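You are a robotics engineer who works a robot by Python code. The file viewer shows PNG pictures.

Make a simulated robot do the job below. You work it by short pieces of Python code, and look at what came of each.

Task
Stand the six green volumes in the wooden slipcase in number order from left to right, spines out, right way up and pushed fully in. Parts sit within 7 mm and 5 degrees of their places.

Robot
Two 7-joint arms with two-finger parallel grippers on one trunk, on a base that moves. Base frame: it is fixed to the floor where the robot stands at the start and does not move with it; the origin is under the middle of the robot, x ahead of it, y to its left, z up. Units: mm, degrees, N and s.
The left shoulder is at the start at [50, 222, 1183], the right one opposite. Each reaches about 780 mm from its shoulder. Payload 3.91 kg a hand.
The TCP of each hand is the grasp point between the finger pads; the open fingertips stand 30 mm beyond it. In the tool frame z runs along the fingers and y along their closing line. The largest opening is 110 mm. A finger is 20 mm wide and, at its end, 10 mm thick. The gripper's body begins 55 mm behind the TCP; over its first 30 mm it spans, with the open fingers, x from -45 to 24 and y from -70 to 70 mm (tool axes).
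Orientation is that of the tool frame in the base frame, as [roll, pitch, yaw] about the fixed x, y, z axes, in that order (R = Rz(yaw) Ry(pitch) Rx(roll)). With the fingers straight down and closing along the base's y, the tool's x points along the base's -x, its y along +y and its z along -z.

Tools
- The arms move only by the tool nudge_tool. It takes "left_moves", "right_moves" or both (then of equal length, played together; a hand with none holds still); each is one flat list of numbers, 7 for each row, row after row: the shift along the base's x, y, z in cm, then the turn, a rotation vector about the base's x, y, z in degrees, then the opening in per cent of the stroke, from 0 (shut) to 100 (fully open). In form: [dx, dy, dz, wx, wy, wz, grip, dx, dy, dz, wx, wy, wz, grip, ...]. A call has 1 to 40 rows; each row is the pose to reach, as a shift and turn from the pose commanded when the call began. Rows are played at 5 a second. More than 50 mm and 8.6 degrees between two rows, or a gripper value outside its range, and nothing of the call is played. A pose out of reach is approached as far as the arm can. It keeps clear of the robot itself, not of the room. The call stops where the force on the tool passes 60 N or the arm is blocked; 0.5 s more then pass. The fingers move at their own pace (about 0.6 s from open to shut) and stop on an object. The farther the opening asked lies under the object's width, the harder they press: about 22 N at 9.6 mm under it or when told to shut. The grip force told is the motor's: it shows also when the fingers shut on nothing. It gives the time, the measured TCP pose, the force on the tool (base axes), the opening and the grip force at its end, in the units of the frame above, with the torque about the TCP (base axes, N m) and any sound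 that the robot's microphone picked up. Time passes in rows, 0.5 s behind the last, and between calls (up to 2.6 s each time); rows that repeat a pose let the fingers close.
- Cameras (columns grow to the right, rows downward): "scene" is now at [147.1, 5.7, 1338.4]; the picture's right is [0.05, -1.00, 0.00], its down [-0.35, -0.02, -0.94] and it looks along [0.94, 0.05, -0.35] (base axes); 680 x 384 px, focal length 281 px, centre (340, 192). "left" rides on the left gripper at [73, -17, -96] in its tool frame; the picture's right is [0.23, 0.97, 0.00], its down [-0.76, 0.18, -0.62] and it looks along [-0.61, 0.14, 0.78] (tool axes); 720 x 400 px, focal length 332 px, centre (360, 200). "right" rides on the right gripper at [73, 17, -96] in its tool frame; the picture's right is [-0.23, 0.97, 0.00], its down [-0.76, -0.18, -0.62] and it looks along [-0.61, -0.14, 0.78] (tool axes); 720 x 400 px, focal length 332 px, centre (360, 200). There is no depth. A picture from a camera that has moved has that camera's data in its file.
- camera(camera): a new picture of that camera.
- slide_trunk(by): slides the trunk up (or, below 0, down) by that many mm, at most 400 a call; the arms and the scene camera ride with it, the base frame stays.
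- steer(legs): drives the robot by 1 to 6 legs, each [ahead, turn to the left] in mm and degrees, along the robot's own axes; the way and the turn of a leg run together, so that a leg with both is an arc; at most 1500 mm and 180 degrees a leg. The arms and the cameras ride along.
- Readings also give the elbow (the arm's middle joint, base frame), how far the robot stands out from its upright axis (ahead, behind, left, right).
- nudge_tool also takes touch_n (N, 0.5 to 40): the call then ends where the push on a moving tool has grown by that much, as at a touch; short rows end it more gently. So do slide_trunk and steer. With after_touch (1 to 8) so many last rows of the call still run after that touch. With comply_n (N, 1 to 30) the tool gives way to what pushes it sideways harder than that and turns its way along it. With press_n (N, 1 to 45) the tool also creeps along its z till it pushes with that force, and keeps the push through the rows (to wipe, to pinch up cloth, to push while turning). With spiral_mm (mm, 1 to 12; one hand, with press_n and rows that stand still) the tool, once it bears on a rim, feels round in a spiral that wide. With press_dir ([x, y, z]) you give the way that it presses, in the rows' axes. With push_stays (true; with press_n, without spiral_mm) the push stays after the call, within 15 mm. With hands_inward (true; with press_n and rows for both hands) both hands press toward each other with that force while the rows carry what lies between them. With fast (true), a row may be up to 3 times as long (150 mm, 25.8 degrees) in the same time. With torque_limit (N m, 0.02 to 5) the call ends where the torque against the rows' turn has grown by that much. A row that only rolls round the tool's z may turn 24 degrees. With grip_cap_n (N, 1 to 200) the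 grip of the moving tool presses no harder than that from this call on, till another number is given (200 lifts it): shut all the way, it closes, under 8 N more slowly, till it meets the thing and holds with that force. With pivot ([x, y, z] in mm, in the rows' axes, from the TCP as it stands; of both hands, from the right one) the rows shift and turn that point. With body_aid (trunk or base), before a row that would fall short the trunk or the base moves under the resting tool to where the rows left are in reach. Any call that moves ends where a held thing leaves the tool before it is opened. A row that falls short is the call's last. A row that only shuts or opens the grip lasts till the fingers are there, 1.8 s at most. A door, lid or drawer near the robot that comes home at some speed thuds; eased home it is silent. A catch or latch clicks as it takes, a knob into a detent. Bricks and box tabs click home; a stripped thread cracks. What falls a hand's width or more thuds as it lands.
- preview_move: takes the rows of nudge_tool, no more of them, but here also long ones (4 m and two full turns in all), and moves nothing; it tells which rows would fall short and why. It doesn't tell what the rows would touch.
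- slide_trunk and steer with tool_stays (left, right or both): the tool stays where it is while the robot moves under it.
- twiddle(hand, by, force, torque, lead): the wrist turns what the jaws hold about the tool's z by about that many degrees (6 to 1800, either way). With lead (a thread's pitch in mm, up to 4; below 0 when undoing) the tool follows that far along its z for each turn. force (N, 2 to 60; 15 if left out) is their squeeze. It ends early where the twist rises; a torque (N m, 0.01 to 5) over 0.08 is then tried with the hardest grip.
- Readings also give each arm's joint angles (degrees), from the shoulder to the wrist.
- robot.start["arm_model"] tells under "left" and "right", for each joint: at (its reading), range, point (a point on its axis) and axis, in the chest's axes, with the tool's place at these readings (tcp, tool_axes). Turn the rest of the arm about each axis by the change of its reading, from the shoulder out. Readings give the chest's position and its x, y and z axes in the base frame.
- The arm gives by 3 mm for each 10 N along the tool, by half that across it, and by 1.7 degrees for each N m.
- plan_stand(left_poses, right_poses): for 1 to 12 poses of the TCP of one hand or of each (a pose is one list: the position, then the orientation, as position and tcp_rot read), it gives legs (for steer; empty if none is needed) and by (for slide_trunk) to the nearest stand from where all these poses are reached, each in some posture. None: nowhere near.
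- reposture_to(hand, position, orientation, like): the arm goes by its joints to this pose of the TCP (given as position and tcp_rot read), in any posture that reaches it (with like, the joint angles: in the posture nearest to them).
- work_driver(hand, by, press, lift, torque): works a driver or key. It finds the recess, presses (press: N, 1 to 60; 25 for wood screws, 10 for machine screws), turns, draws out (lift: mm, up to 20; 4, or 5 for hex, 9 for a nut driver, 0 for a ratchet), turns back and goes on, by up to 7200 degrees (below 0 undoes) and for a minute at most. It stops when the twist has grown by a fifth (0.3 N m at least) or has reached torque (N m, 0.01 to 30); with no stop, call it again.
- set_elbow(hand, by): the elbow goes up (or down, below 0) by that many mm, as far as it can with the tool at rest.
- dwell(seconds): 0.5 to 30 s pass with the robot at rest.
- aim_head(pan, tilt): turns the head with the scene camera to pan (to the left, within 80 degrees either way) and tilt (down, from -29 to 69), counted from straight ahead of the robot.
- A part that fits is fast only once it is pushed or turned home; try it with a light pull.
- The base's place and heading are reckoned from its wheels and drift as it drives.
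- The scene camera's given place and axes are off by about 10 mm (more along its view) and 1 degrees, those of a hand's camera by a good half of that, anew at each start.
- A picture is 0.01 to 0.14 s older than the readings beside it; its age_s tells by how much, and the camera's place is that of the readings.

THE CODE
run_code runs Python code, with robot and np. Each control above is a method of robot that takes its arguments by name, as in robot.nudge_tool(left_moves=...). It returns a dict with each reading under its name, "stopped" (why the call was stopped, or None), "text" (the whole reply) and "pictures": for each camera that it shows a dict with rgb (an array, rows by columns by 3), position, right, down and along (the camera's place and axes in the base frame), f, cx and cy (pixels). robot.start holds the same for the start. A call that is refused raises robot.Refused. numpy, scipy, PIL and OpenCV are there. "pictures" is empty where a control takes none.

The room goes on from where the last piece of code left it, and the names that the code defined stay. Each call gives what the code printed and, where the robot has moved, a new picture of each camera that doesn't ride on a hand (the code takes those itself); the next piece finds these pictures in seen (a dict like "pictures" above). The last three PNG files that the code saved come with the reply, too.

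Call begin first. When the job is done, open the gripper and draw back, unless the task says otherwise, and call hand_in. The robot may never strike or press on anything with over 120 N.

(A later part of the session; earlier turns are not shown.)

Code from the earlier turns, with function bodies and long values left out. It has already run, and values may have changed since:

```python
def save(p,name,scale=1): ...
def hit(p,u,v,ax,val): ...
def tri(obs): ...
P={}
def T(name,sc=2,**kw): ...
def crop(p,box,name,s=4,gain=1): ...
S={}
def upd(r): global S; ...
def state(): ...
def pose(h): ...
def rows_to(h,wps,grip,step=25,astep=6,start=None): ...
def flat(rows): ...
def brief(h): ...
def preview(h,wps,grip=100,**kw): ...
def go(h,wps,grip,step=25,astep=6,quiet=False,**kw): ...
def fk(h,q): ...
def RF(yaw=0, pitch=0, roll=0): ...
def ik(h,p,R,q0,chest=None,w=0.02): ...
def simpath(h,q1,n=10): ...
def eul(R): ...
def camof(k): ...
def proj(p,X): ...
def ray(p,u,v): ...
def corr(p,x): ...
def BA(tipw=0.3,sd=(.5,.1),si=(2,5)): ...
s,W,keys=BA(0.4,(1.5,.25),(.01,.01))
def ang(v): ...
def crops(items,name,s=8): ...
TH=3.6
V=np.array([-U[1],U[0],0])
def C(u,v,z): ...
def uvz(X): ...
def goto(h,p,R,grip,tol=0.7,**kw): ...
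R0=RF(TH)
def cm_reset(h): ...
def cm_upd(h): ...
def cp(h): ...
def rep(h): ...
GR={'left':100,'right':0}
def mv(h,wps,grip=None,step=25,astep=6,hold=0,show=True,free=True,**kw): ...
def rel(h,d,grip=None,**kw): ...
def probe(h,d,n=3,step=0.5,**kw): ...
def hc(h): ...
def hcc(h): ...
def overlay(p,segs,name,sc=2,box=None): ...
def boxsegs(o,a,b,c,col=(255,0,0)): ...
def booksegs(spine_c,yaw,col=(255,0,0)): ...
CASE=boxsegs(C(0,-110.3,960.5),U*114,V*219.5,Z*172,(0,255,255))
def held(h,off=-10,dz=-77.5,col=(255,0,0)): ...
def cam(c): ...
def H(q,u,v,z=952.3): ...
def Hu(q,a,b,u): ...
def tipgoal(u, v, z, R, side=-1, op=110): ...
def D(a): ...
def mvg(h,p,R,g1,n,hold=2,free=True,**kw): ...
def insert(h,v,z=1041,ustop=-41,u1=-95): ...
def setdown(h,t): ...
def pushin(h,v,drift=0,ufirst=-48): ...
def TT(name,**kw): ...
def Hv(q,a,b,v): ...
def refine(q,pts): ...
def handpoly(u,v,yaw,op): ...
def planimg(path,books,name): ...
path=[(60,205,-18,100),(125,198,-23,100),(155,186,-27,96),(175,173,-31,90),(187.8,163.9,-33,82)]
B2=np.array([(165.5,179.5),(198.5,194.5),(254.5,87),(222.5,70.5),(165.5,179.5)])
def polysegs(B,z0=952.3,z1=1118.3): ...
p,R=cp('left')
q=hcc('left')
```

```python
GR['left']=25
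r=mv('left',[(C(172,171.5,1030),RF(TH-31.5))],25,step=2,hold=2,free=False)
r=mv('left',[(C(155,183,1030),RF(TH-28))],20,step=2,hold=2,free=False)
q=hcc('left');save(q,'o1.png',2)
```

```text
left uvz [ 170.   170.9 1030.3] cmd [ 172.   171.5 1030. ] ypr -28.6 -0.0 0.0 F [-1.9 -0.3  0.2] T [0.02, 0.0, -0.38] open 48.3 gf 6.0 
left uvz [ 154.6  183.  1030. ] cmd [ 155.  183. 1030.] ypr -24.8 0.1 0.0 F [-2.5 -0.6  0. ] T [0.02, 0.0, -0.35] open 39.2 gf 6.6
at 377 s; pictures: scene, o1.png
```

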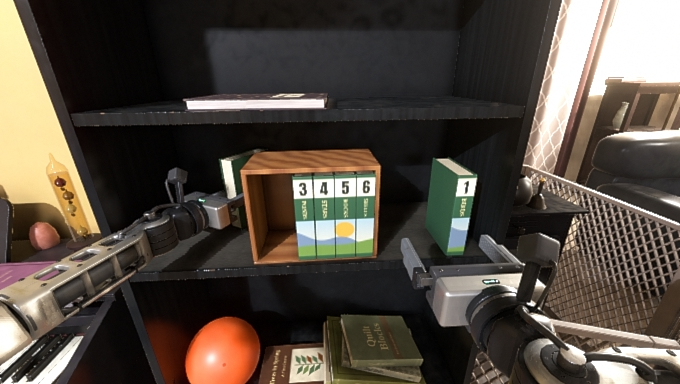

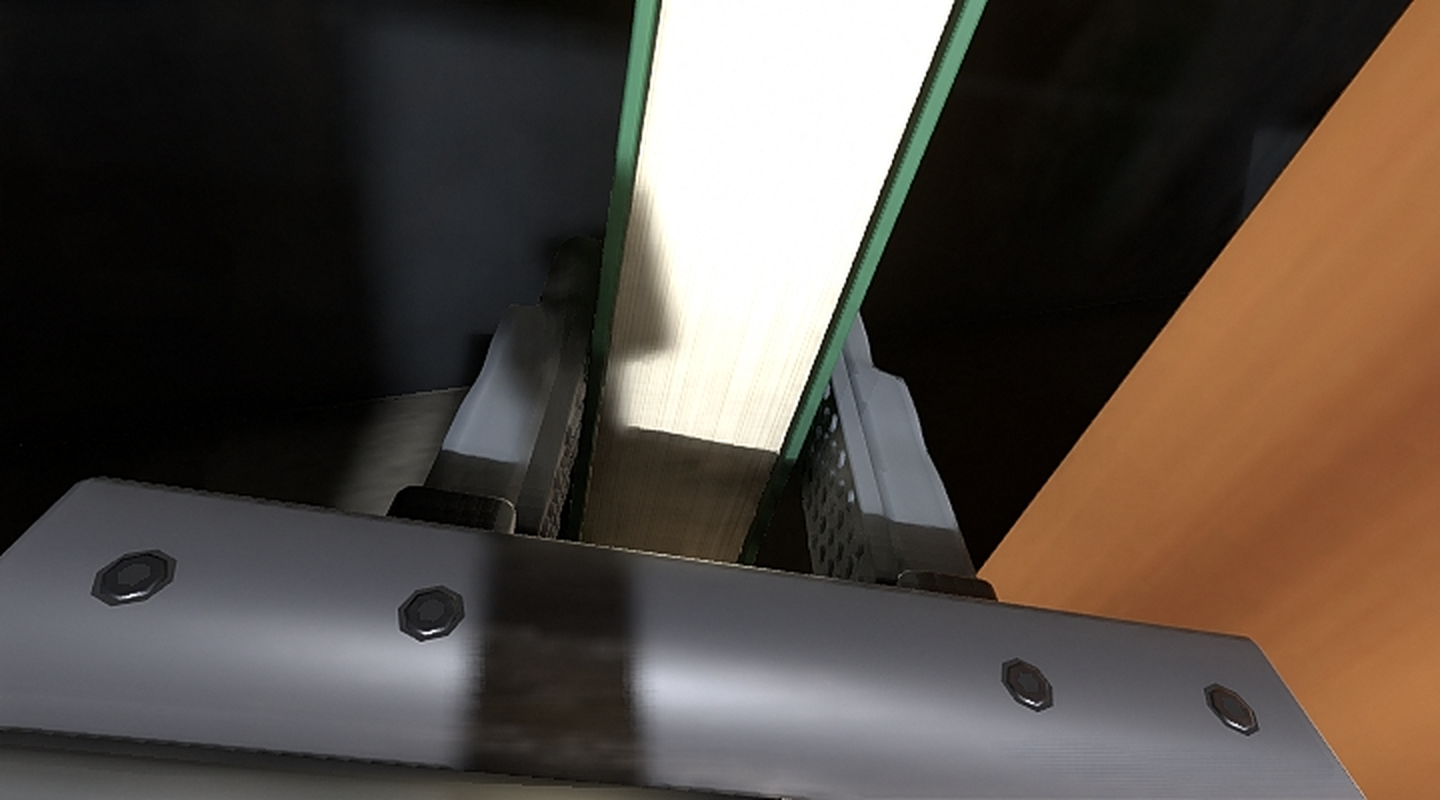

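```python
r=mv('left',[(C(125,196,1030),RF(TH-23))],20,step=3,hold=1,free=False)
r=mv('left',[(C(60,220,1030),RF(TH-8))],20,step=4,astep=1.5,hold=2,free=False)
rel('left',[0,0,0],60,hold=4,grip_cap_n=200)
mv('left',[(C(0,228,1030),RF(TH-8))],60,step=10,hold=2)
q=hcc('left');P['l11']=q;save(q,'o1.png',2)
```

```text
left uvz [ 124.1  195.  1028.3] cmd [ 125.  196. 1030.] ypr -19.7 -0.2 0.0 F [ 3.1 -1.3  1.2] T [0.02, 0.07, 0.01] open 37.0 gf 6.5 
left uvz [  59.3  219.4 1028.9] cmd [  60.  220. 1030.] ypr -4.3 -0.2 -0.0 F [ 0.5 -1.   0.2] T [0.01, -0.1, -0.01] open 37.0 gf 7.2 
left uvz [  60.9  220.2 1028.4] cmd [  60.1  220.  1029.8] ypr -4.5 -0.2 -0.0 F [0.  0.5 0.2] T [0.02, 0.04, -0.05] open 66.2 gf 0.1 
left uvz [   0.2  228.5 1028.7] cmd [   0.   228.1 1029.8] ypr -4.5 -0.2 -0.0 F [-0.2 -0.1  0.1] T [-0.03, 0.01, 0.0] open 66.2 gf 0.1
at 387 s; pictures: scene, o1.png
```

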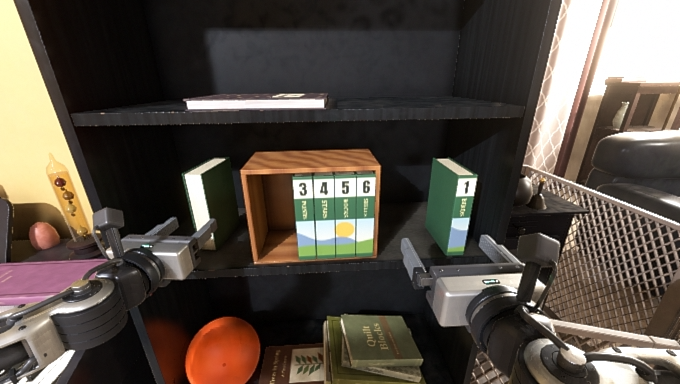

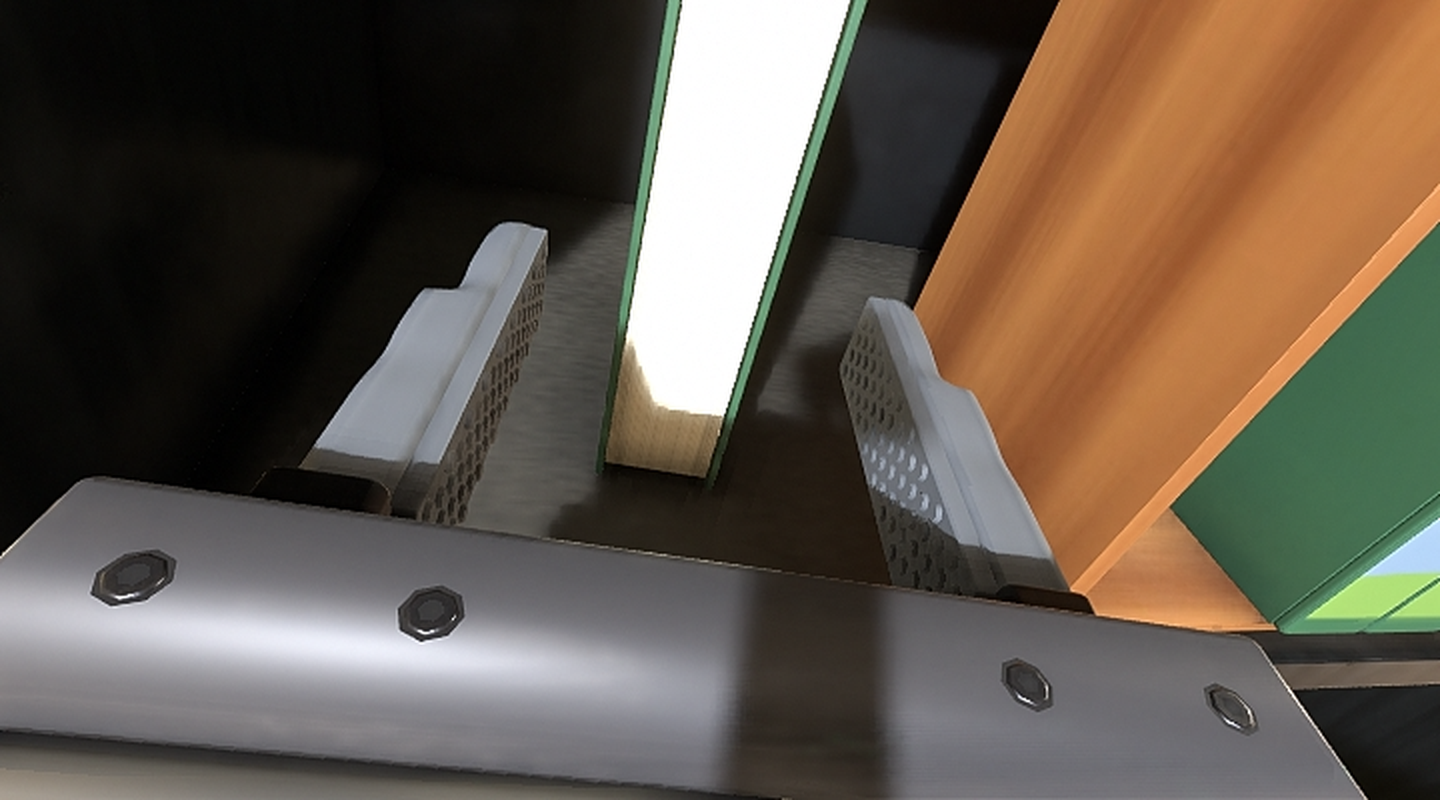

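```python
q=P['l11'];a=H(q,594,474);b=H(q,713,489);print(a,b,np.linalg.norm(a-b),ang(a-b)-90);c=(a+b)/2
Rg=RF(TH-8)
mv('left',[(C(c[0],c[1],1030)+11*D(-8),Rg)],50,step=8,hold=1)
mvg('left',cp('left')[0],Rg,29,7,free=False)
rel('left',[0,0,0],0,hold=3,free=False)
rel('left',[0,0,11],0,step=3,hold=2)
mv('left',[(C(-20,228,1041),R0),(C(-145,228,1041),R0)],step=15)
mv('right',[(C(-160,-250,1041),RF(30))],60)
preview('left',[([275,200,1041],RF(-40)),([270,70,1041],RF(-90))],0)
preview('right',[([270,-120,1041],RF(90)),([270,-29,1041],RF(90))],60)
brief('left')
```

```text
[ 54.1 239.1 952.3] [ 50.6 202.1 952.3] 37.164571918922405 -5.53303215379897
left uvz [  63.2  218.7 1031.4] cmd [  63.2  219.  1030.2] ypr -4.4 -0.2 -0.0 F [-0.6  0.3  0.3] T [-0.02, 0.02, 0.01] open 55.0 gf 0.0 
left uvz [  63.4  219.5 1031.1] cmd [  63.2  219.  1030.2] ypr -4.4 -0.1 -0.0 F [0.1 0.1 0.1] T [-0.02, -0.06, -0.04] open 36.9 gf 10.8 
left uvz [  63.4  219.5 1031.1] cmd [  63.2  219.  1030.2] ypr -4.8 -0.2 -0.0 F [-0.3 -0.3  1.2] T [0.0, -0.34, 0.01] open 36.9 gf 21.9 
left uvz [  62.8  219.4 1042. ] cmd [  63.2  219.  1041.3] ypr -4.6 0.4 0.0 F [-0.6 -0.7 -5.7] T [0.0, 0.25, -0.02] open 36.9 gf 21.4 
left uvz [-142.3  231.7 1040.4] cmd [-144.6  228.5 1040.9] ypr 3.6 0.2 0.1 F [ 0.2  0.2 -4.9] T [0.0, 0.24, -0.01] open 36.9 gf 22.0 
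  >> ['left hand out of reach, approached as far as the arm can: row 15 (row 15: joint 4 at its end (1 is at the shoulder); short by 4.0 mm and 0.0 degrees)']
right uvz [-160.7 -249.5 1040.8] cmd [-160.2 -249.9 1041. ] ypr 30.2 -0.1 -0.2 F [-0.7  0.1  0.7] T [0.04, 0.0, 0.01] open 66.3 gf 0.1 
every row is in reach
every row is in reach
left pos [280.0, 278.7, 1040.4] rot [148.7, -89.9, 34.9] F [0.9, 0.2, -5.2] T [-0.04, 0.26, 0.03] open 36.9 gf 21.8 
   q [44.3, 80.3, -65.5, 143.8, -23.6, -66.7, -83.0] elb [-55.6, 512.3, 1084.1] chest [-159.6, -0.2, 1123.9] stopped None
at 399 s; pictures: scene
```

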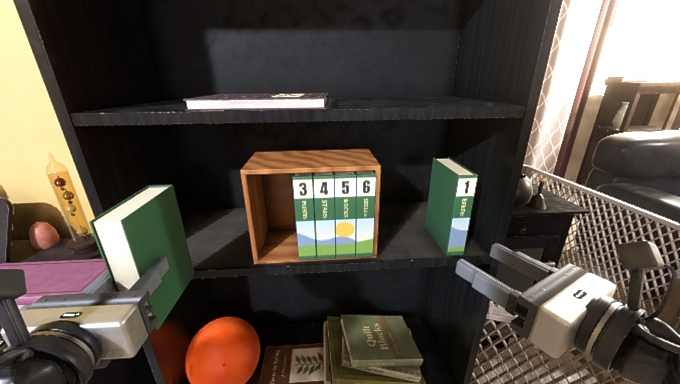

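```python
mv('left',[([272,200,1041],RF(-40)),([270,70,1041],RF(-90))],0,step=15,astep=4,hold=2);brief('left')
mv('right',[([270,-130,1041],RF(90))],60,step=15,astep=5,hold=2);brief('right')
BT=37
q=hcc('right');P['h1']=q;overlay(q,held('left',-11),'o1.png')
robot.aim_head(pan=0,tilt=35)
save(cam('scene'),'s.png',2)
```

```text
left uvz [-162.7   23.9 1039.2] cmd [-164.7   24.2 1040.8] ypr -90.0 -0.0 0.0 F [ 0.4  0.5 -4.7] T [0.24, -0.01, -0.03] open 36.9 gf 21.6 
left pos [272.3, 69.8, 1039.2] rot [-38.1, -90.0, 128.1] F [0.4, 0.5, -4.7] T [0.24, -0.01, -0.03] open 36.9 gf 21.6 
   q [91.2, 54.4, -109.8, 103.1, -163.4, -44.2, 62.8] elb [83.4, 450.0, 1131.1] chest [-159.1, 0.9, 1134.0] stopped None
right uvz [-177.7 -175.2 1041.8] cmd [-177.6 -175.4 1041.1] ypr 89.7 -0.2 0.1 F [0.3 0.4 1. ] T [0.0, -0.01, -0.01] open 66.3 gf 0.0 
right pos [269.9, -129.8, 1041.8] rot [28.8, -89.8, -119.1] F [0.3, 0.4, 1.0] T [0.0, -0.01, -0.01] open 66.3 gf 0.0 
   q [93.8, 60.8, -115.0, 100.4, -165.0, -53.6, 62.6] elb [48.5, -471.0, 1147.1] chest [-158.9, -0.9, 1145.9] stopped None
at 409 s; pictures: scene, o1.png, s.png
```

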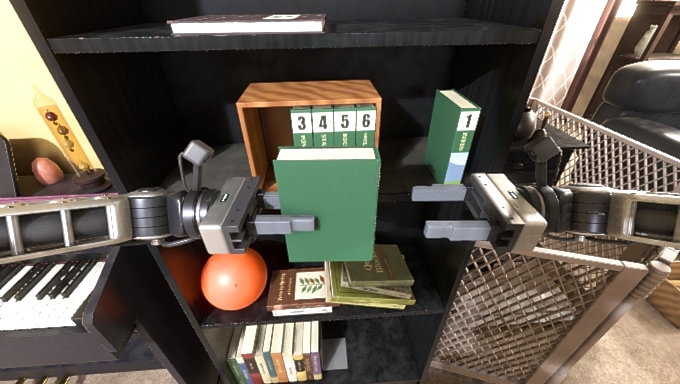

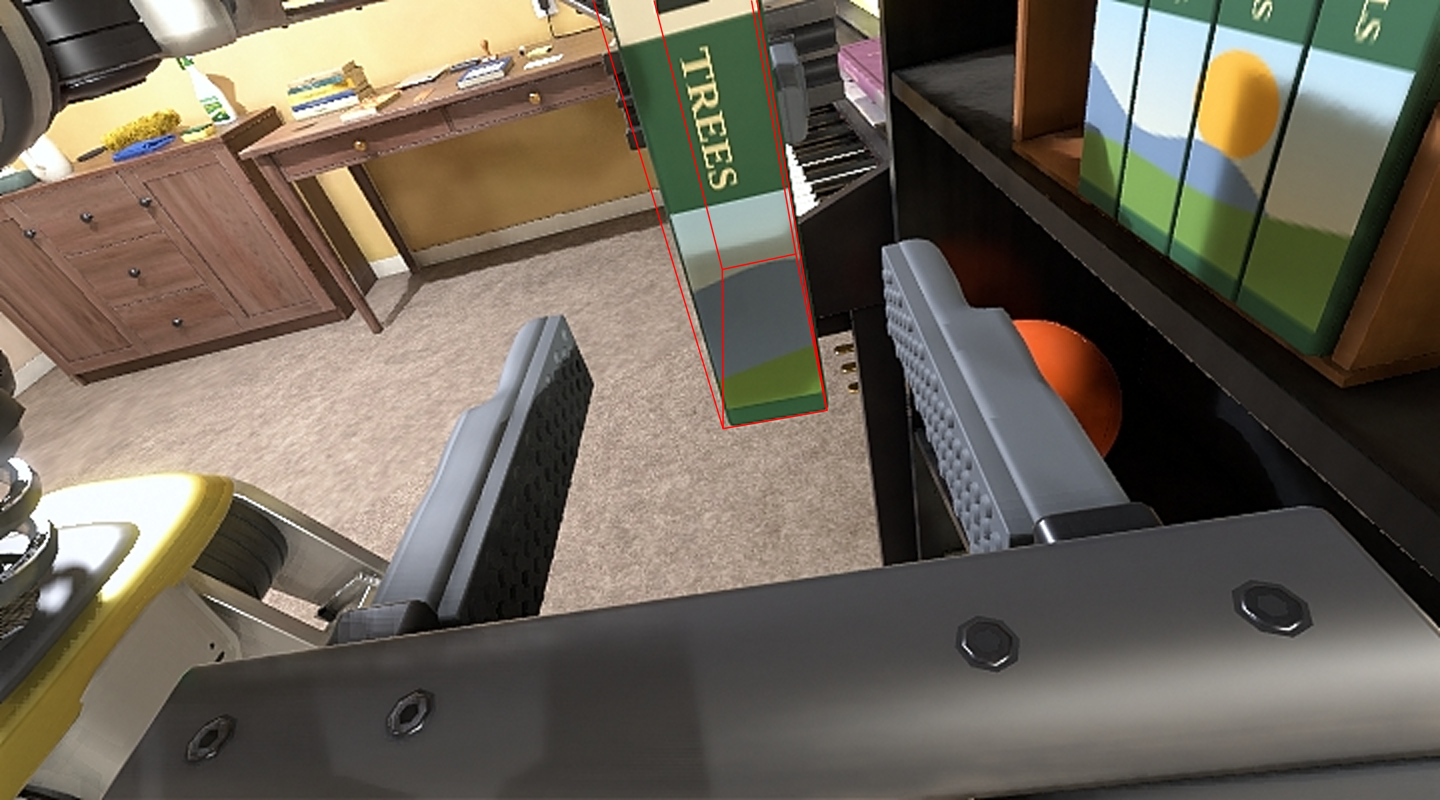

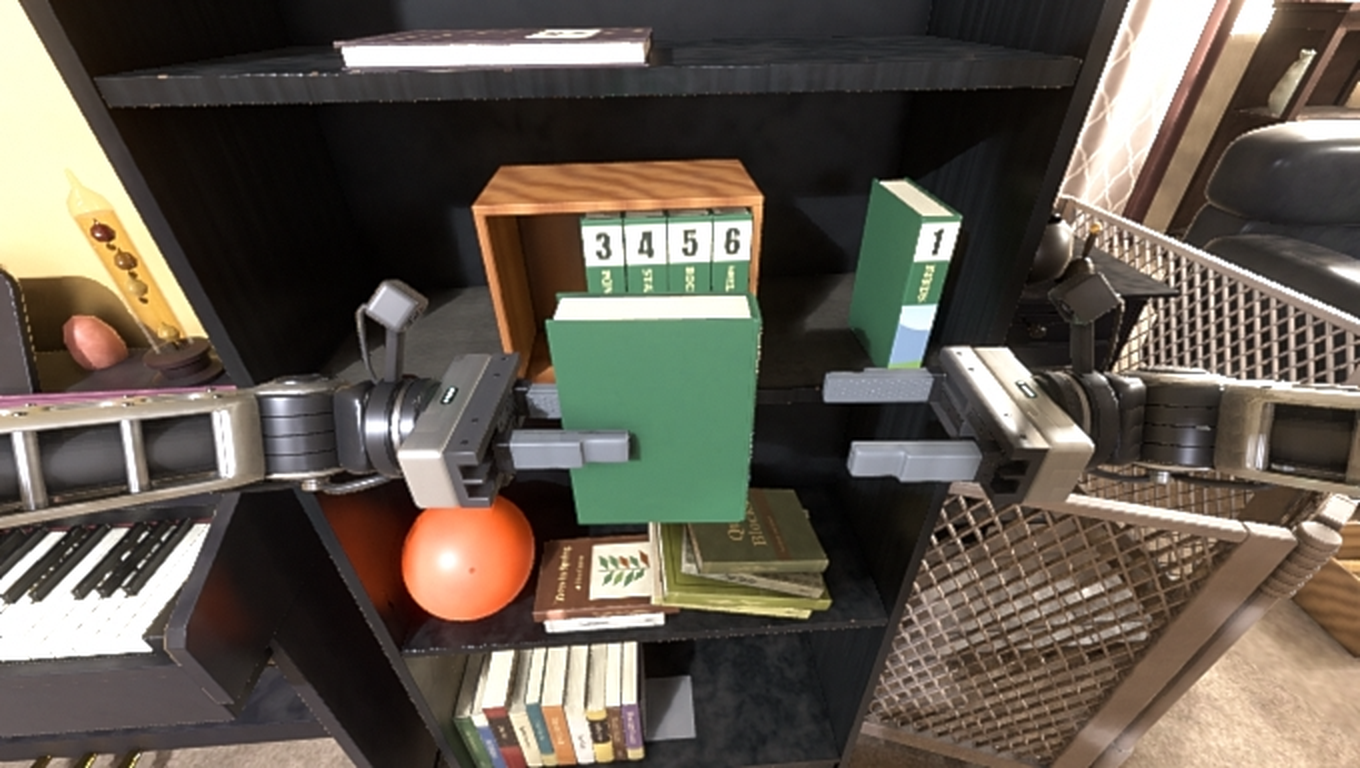

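```python
preview('right',[([271,-31,1041],RF(90))],60)
mv('right',[([271,-85,1041],RF(90))],60,step=8,hold=1)
q=hcc('right');overlay(q,held('left',-11),'o1.png')
mv('right',[([271,-31,1041],RF(90))],60,step=4,hold=2,touch_n=4);brief('right');brief('left')
q=hcc('right');P['h2']=q;overlay(q,held('left',-11),'o2.png')
```

```text
every row is in reach
right uvz [-172.6 -130.  1041.4] cmd [-173.5 -130.5 1041.1] ypr 89.8 -0.1 0.1 F [ 0.3 -0.  -0.6] T [-0.02, -0.03, -0.02] open 66.3 gf 0.0 
right uvz [-169.   -76.2 1040.6] cmd [-170.1  -76.6 1040.9] ypr 89.8 -0.0 0.0 F [ 0.2 -0.1 -0.5] T [0.0, -0.02, 0.03] open 66.3 gf 0.1 
right pos [272.3, -30.5, 1040.6] rot [19.2, -90.0, -109.4] F [0.2, -0.1, -0.5] T [0.0, -0.02, 0.03] open 66.3 gf 0.1 
   q [89.7, 48.4, -109.9, 103.3, -158.6, -38.7, 57.5] elb [100.1, -434.6, 1140.6] chest [-158.8, -0.9, 1145.9] stopped None
left pos [272.2, 69.7, 1039.1] rot [-4.0, -89.9, 94.0] F [0.0, -0.5, -4.9] T [0.28, 0.01, -0.01] open 36.9 gf 21.8 
   q [87.8, 54.3, -107.5, 102.2, -165.3, -44.3, 62.7] elb [79.7, 452.2, 1132.4] chest [-158.8, -0.9, 1145.9] stopped None
at 414 s; pictures: scene, o1.png, o2.png
```

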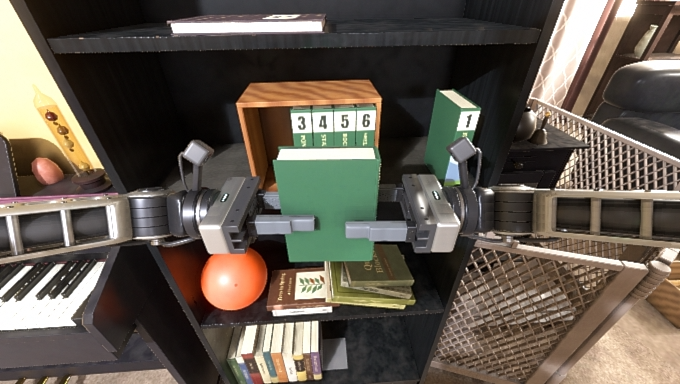

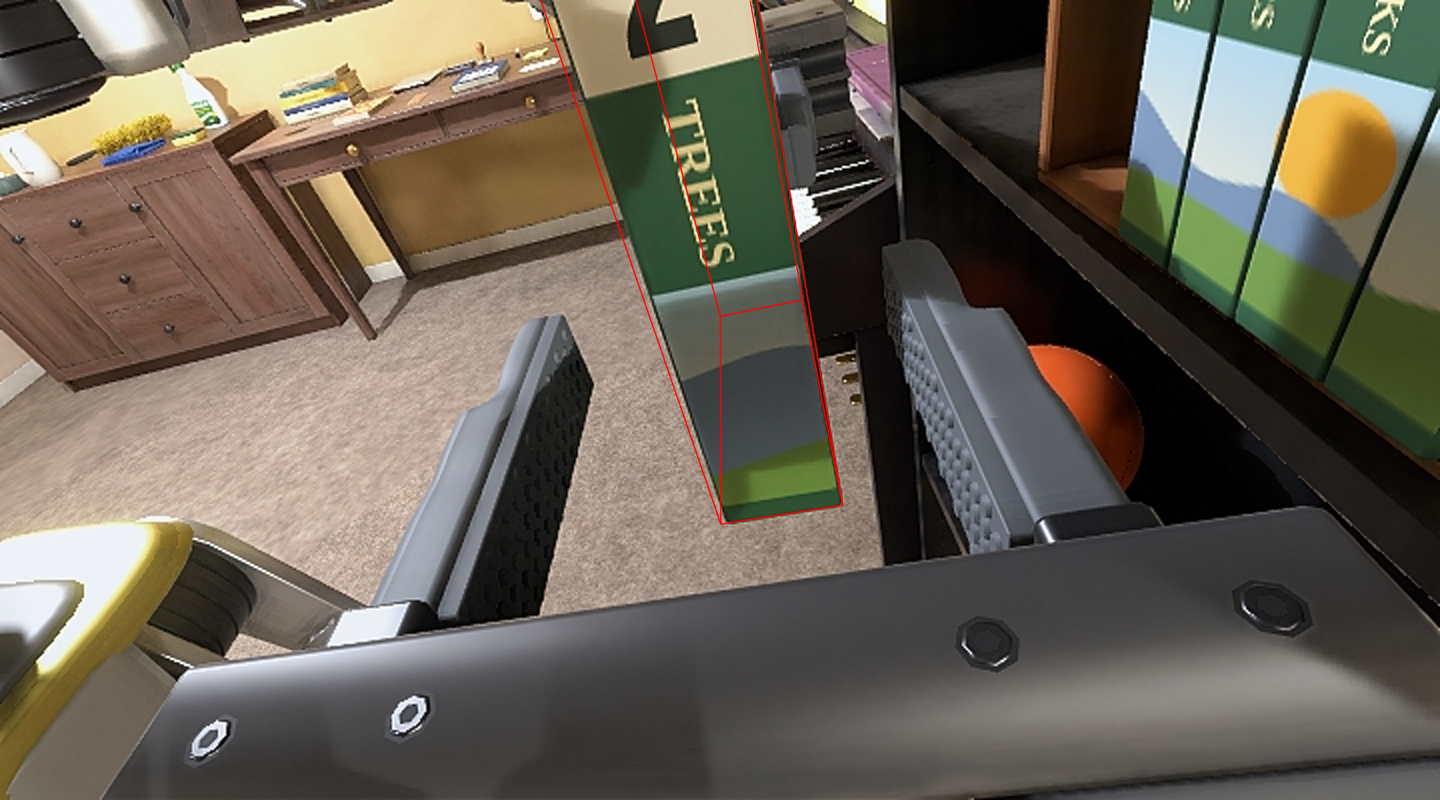

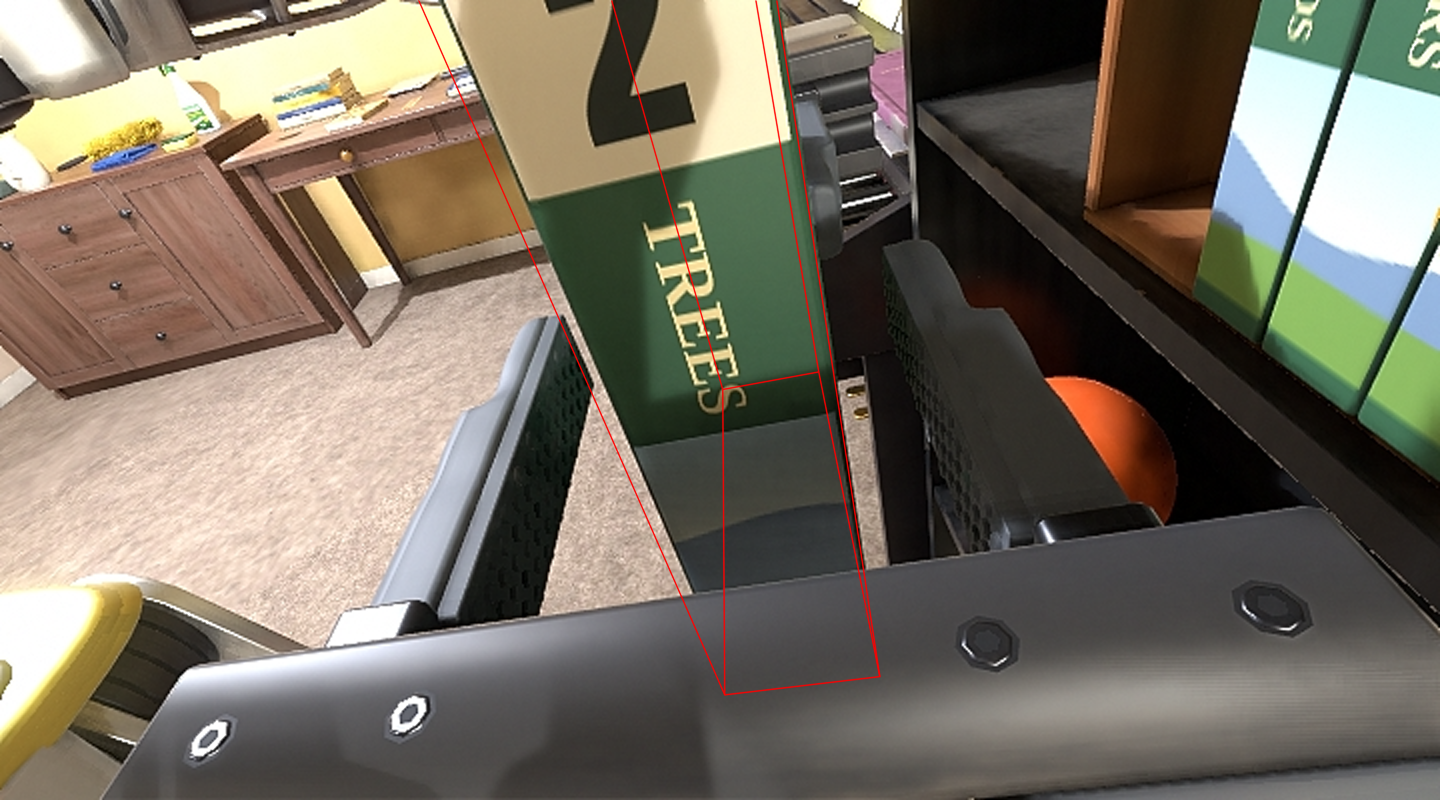

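```python
rel('right',[1.3,0,0],60,hold=1,free=False)
p,R=cp('right')
mvg('right',p,R,29,9,free=False)
rel('right',[0,0,0],0,hold=3,free=False);rep('left')
if 35<S['right_opening']<39 and S['right_grasp_force']>18:
    p,R=cp('left');mvg('left',p,R,55,6,free=False);rep('right')
    rel('left',[0,75,0],55,step=10)
    q=hcc('right');overlay(q,held('right',-10),'o1.png')
    save(cam('scene'),'s.png',2)
```

```text
right uvz [-166.8  -75.7 1040.2] cmd [-168.8  -76.7 1040.9] ypr 89.7 -0.1 0.0 F [-0.3 -0.4 -0.1] T [0.0, 0.0, 0.0] open 66.3 gf 0.0 
right uvz [-167.8  -75.7 1042. ] cmd [-168.8  -76.7 1040.9] ypr 90.0 -0.2 -0.1 F [-1.6 -0.7  0.9] T [0.03, -0.02, 0.01] open 36.9 gf 11.3 
right uvz [-167.7  -75.8 1042.3] cmd [-168.8  -76.7 1040.9] ypr 90.0 -0.1 -0.1 F [-0.9 -0.3  0.1] T [0.01, 0.01, 0.03] open 36.9 gf 21.8 
left uvz [-162.4   23.8 1039.2] cmd [-164.7   24.2 1040.8] ypr -89.7 -0.0 0.0 F [ 2.3  0.4 -4.7] T [0.23, 0.0, 0.12] open 36.9 gf 22.0 
left uvz [-163.4   22.8 1039.1] cmd [-164.7   24.2 1040.8] ypr -89.7 -0.3 0.1 F [0.5 0.1 0. ] T [-0.01, 0.0, 0.03] open 60.0 gf 0.1 
right uvz [-165.9  -76.7 1039.6] cmd [-168.8  -76.7 1040.9] ypr 90.1 0.4 -0.1 F [0.  0.1 0. ] T [-0.25, -0.06, -0.01] open 36.9 gf 22.0 
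left uvz [-159.4   97.5 1041.4] cmd [-159.9   98.8 1040.8] ypr -89.7 -0.3 0.1 F [0.  0.3 0.1] T [-0.03, -0.02, 0.01] open 60.0 gf 0.0
at 423 s; pictures: scene, o1.png, s.png
```

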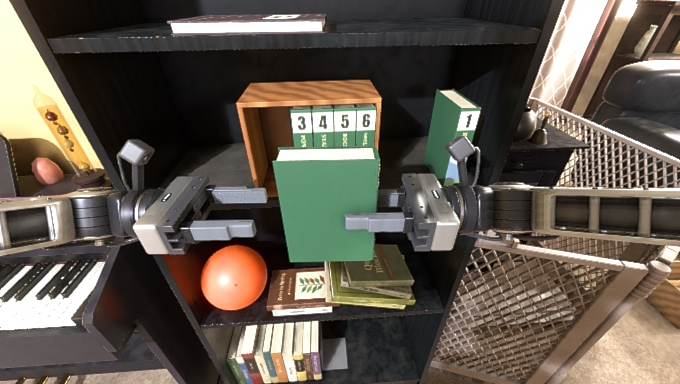

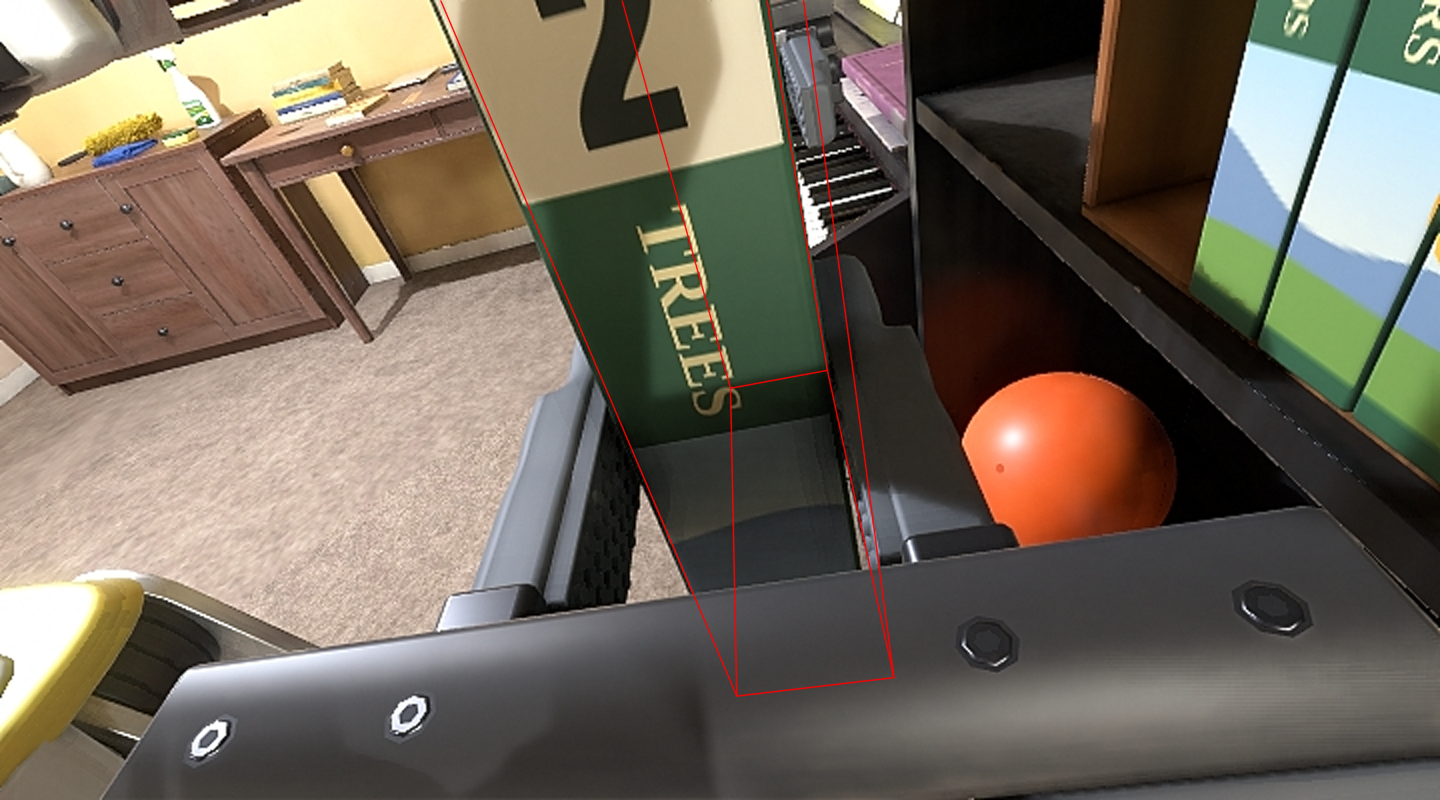

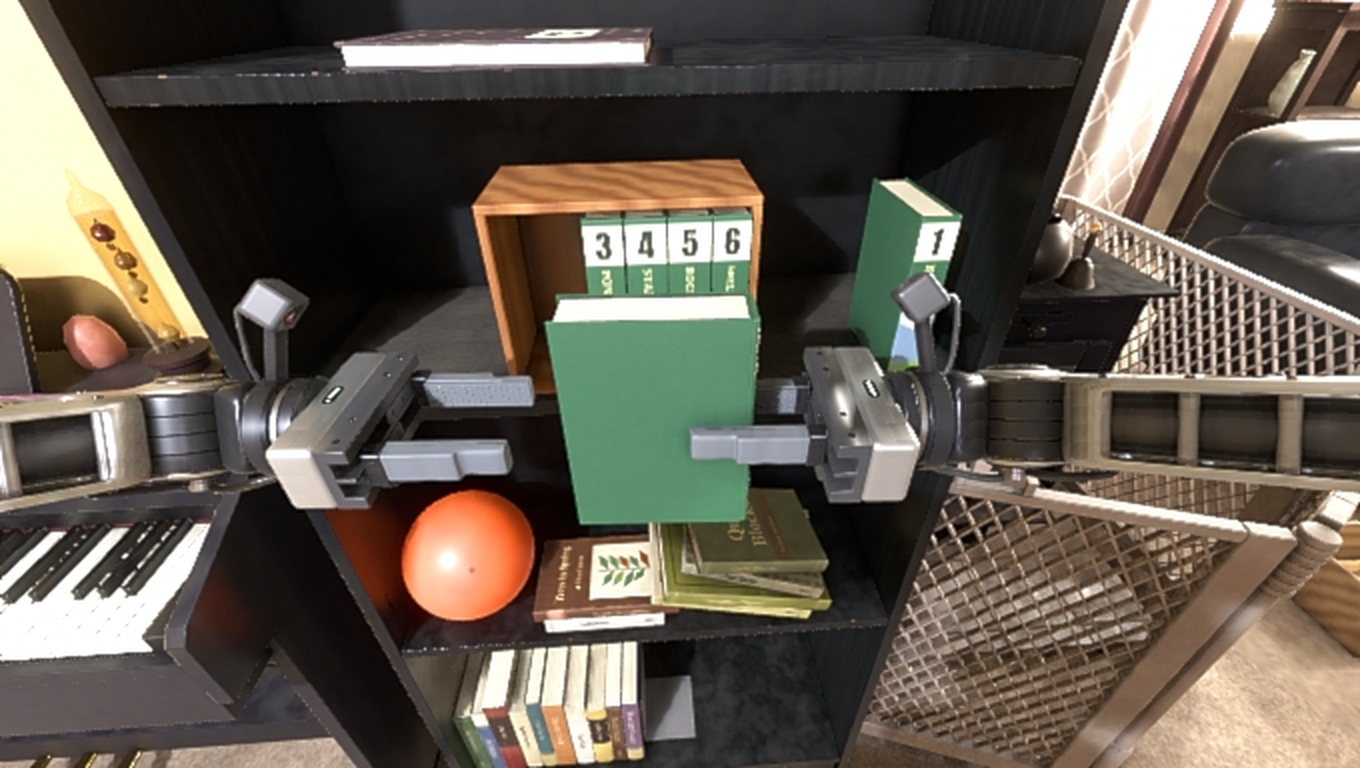

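```python
robot.aim_head(pan=0,tilt=22)
mv('left',[(C(-115,250,1070),RF(TH-60,-15))],100,step=15,astep=4)
preview('right',[([280,-30,1041],RF(40)),(C(-145,-20,1041),R0),(C(-140,58,1041),R0),(C(-140,92,1041),R0),(C(-40,92,1041),R0)],0)
mv('right',[([280,-30,1041],RF(40)),(C(-145,-20,1041),R0)],0,step=15,astep=4);brief('right')
mv('right',[(C(-140,58,1041),R0),(C(-128,58,1041),R0)],0,step=12,hold=2);brief('right')
q=hcc('left');P['s2']=q;overlay(q,held('right',-10)+CASE,'o1.png')
q=hcc('right');overlay(q,held('right',-10)+CASE,'o2.png')
```

```text
left uvz [-112.4  249.9 1067.9] cmd [-114.7  250.  1069.7] ypr -56.3 -15.1 -0.3 F [-0.6 -0.7  0. ] T [-0.01, 0.01, -0.01] open 109.9 gf 0.0 
every row is in reach
right uvz [-143.1  -21.  1040. ] cmd [-144.7  -20.1 1040.9] ypr 3.7 0.1 -0.4 F [ 0.1  0.2 -5.4] T [0.0, 0.26, -0.01] open 36.9 gf 21.5 
right pos [294.7, 26.3, 1040.0] rot [-111.5, -89.6, -64.8] F [0.1, 0.2, -5.4] T [0.0, 0.26, -0.01] open 36.9 gf 21.5 
   q [77.5, 11.1, -101.6, 117.8, -15.6, -105.0, -83.0] elb [175.4, -260.2, 1076.7] chest [-158.8, -0.9, 1146.2] stopped None
right uvz [-126.1   58.  1039.1] cmd [-127.7   58.  1040.7] ypr 3.8 0.2 -0.1 F [ 0.3  0.2 -5.6] T [-0.01, 0.26, -0.02] open 36.9 gf 21.5 
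right pos [306.7, 106.2, 1039.1] rot [-154.1, -89.8, -22.1] F [0.3, 0.2, -5.6] T [-0.01, 0.26, -0.02] open 36.9 gf 21.5 
   q [76.4, -3.3, -99.8, 101.0, -13.6, -102.4, -83.7] elb [178.9, -185.8, 1076.6] chest [-158.5, -0.1, 1148.7] stopped None
at 434 s; pictures: scene, o1.png, o2.png
```

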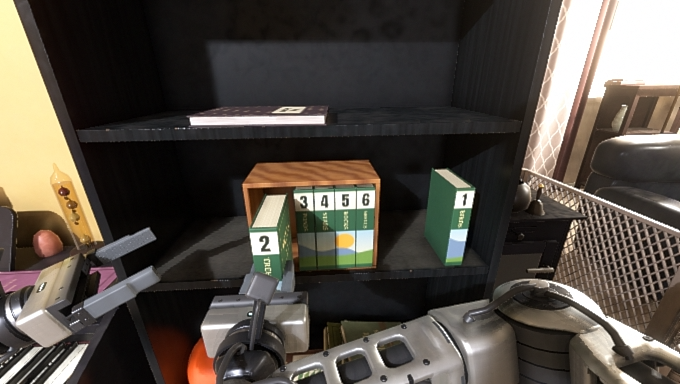

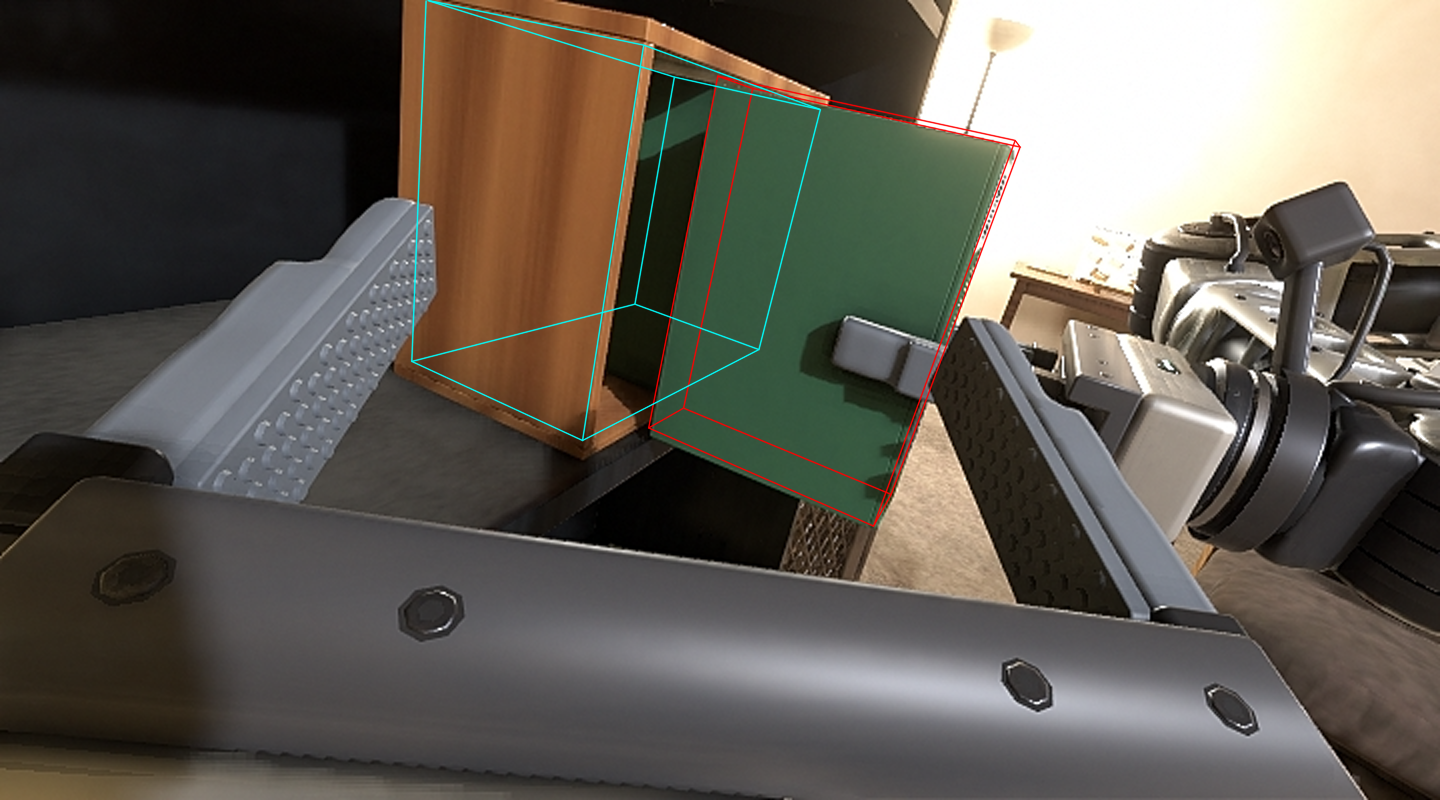

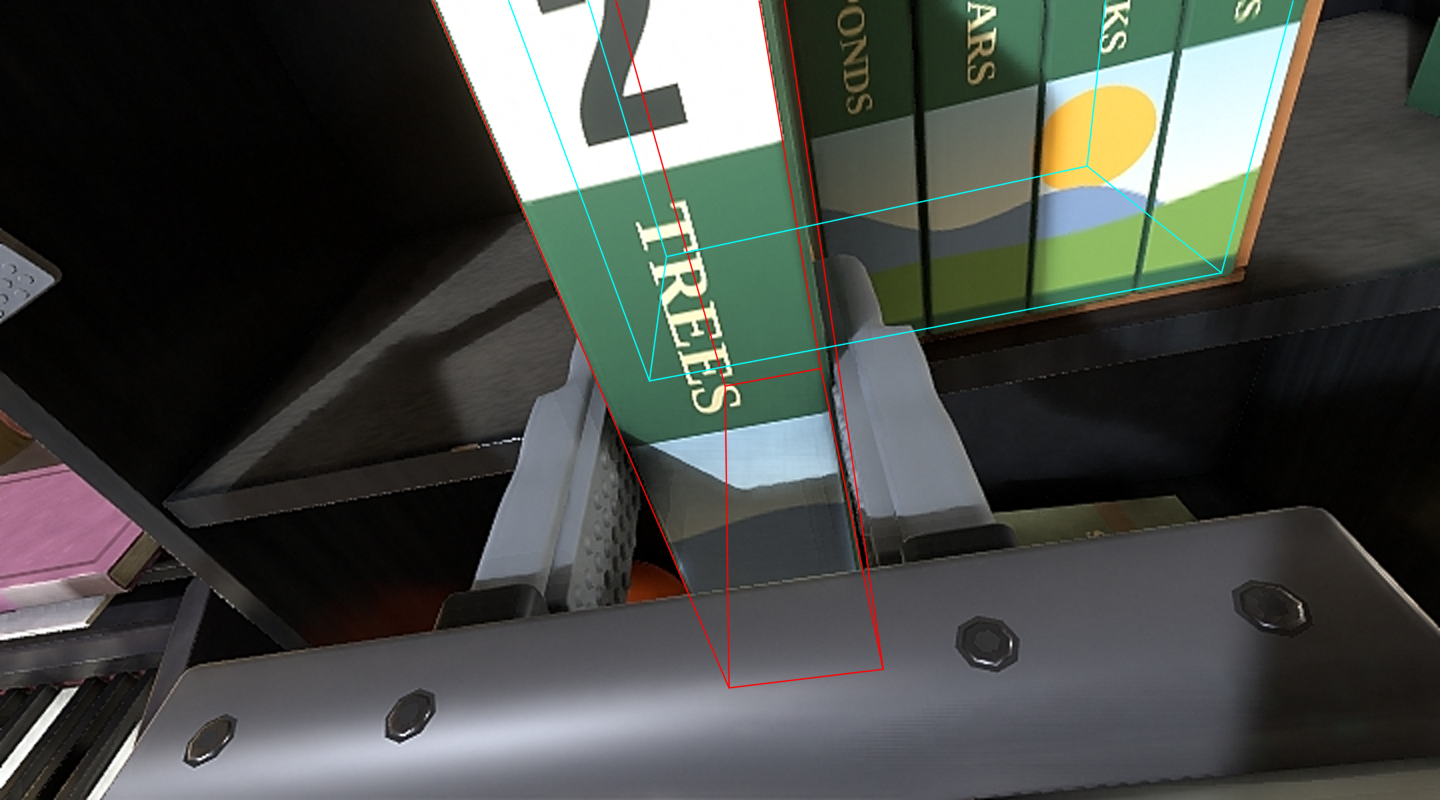

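```python
q=P['s2']
crops([(q,(355,45),(70,70)),(q,(310,215),(70,70)),(q,(500,75),(40,70)),(q,(435,255),(40,70))],'c1.png',6)
q2=refine(q,[(W['cBL'],(581,459)),(W['iTL'],(654,46)),(W['cTR'],(829,98)),(W['cBbL'],(393,371)),(W['cTL'],(647,18))])
for qq in (q,q2):
    print([Hv(qq,x,y,76.5).round(1).tolist() for x,y in [(714,83),(650,436),(1006,145),(870,525)]])
```

```text
refine [-5.76, 0.73, 0.04, 0.05, 0.29, 0.1] 1.05
[[-15.5, 76.5, 1126.4], [-18.3, 76.5, 959.1], [-135.2, 76.5, 1127.2], [-136.1, 76.5, 963.0]]
[[-11.1, 76.5, 1125.2], [-14.0, 76.5, 956.9], [-131.6, 76.5, 1125.9], [-132.4, 76.5, 960.4]]
at 434 s; pictures: c1.png
```

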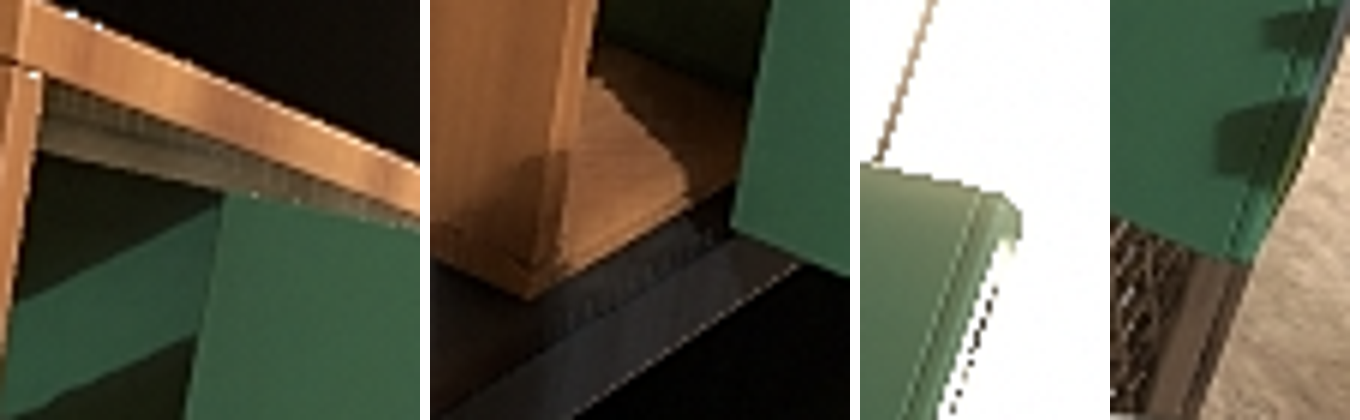

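```python
R0s=R0; R0=RF(TH,-0.8)
mv('right',[(C(-126,58,1043.5),R0)],step=2,hold=2)
q=hcc('left');overlay(q,CASE,'o1.png')
ok=insert('right',58,1043.5,u1=-100)
if ok:
    probe('right',-14*V,n=6)
    q=hcc('left');overlay(q,CASE,'o2.png')
    q=hcc('right');overlay(q,CASE,'o3.png')
R0=R0s
```

```text
right uvz [-124.8   55.5 1043. ] cmd [-125.8   57.7 1043.4] ypr 3.7 -0.7 0.0 F [-0.3 -0.5 -5.3] T [-0.01, 0.25, 0.02] open 36.9 gf 21.8 
right uvz [ -99.8   58.6 1042.3] cmd [-100.    58.1 1043.3] ypr 3.7 -0.6 0.0 F [ 0.5 -0.1 -5.7] T [0.02, 0.29, -0.03] open 36.9 gf 21.8 
right uvz [ -40.    58.4 1043.8] cmd [ -40.9   58.1 1043.5] ypr 3.8 -0.6 0.0 F [-0.5  0.6 -5. ] T [0.0, 0.26, 0.01] open 36.9 gf 22.2 
right uvz [ -41.2   48.5 1043.7] cmd [ -40.9   48.5 1043.5] ypr 4.1 -0.7 0.0 F [-0.8  2.7 -4.2] T [0.0, 0.26, 0.13] open 36.9 gf 21.9 STOP
  >> ["stopped in row 29 (right hand): the force on the tool changed by as much as was asked; the commanded pose now lies on the row's line, as far along as the tool got"]
at 450 s; pictures: scene, o1.png, o2.png, o3.png
```

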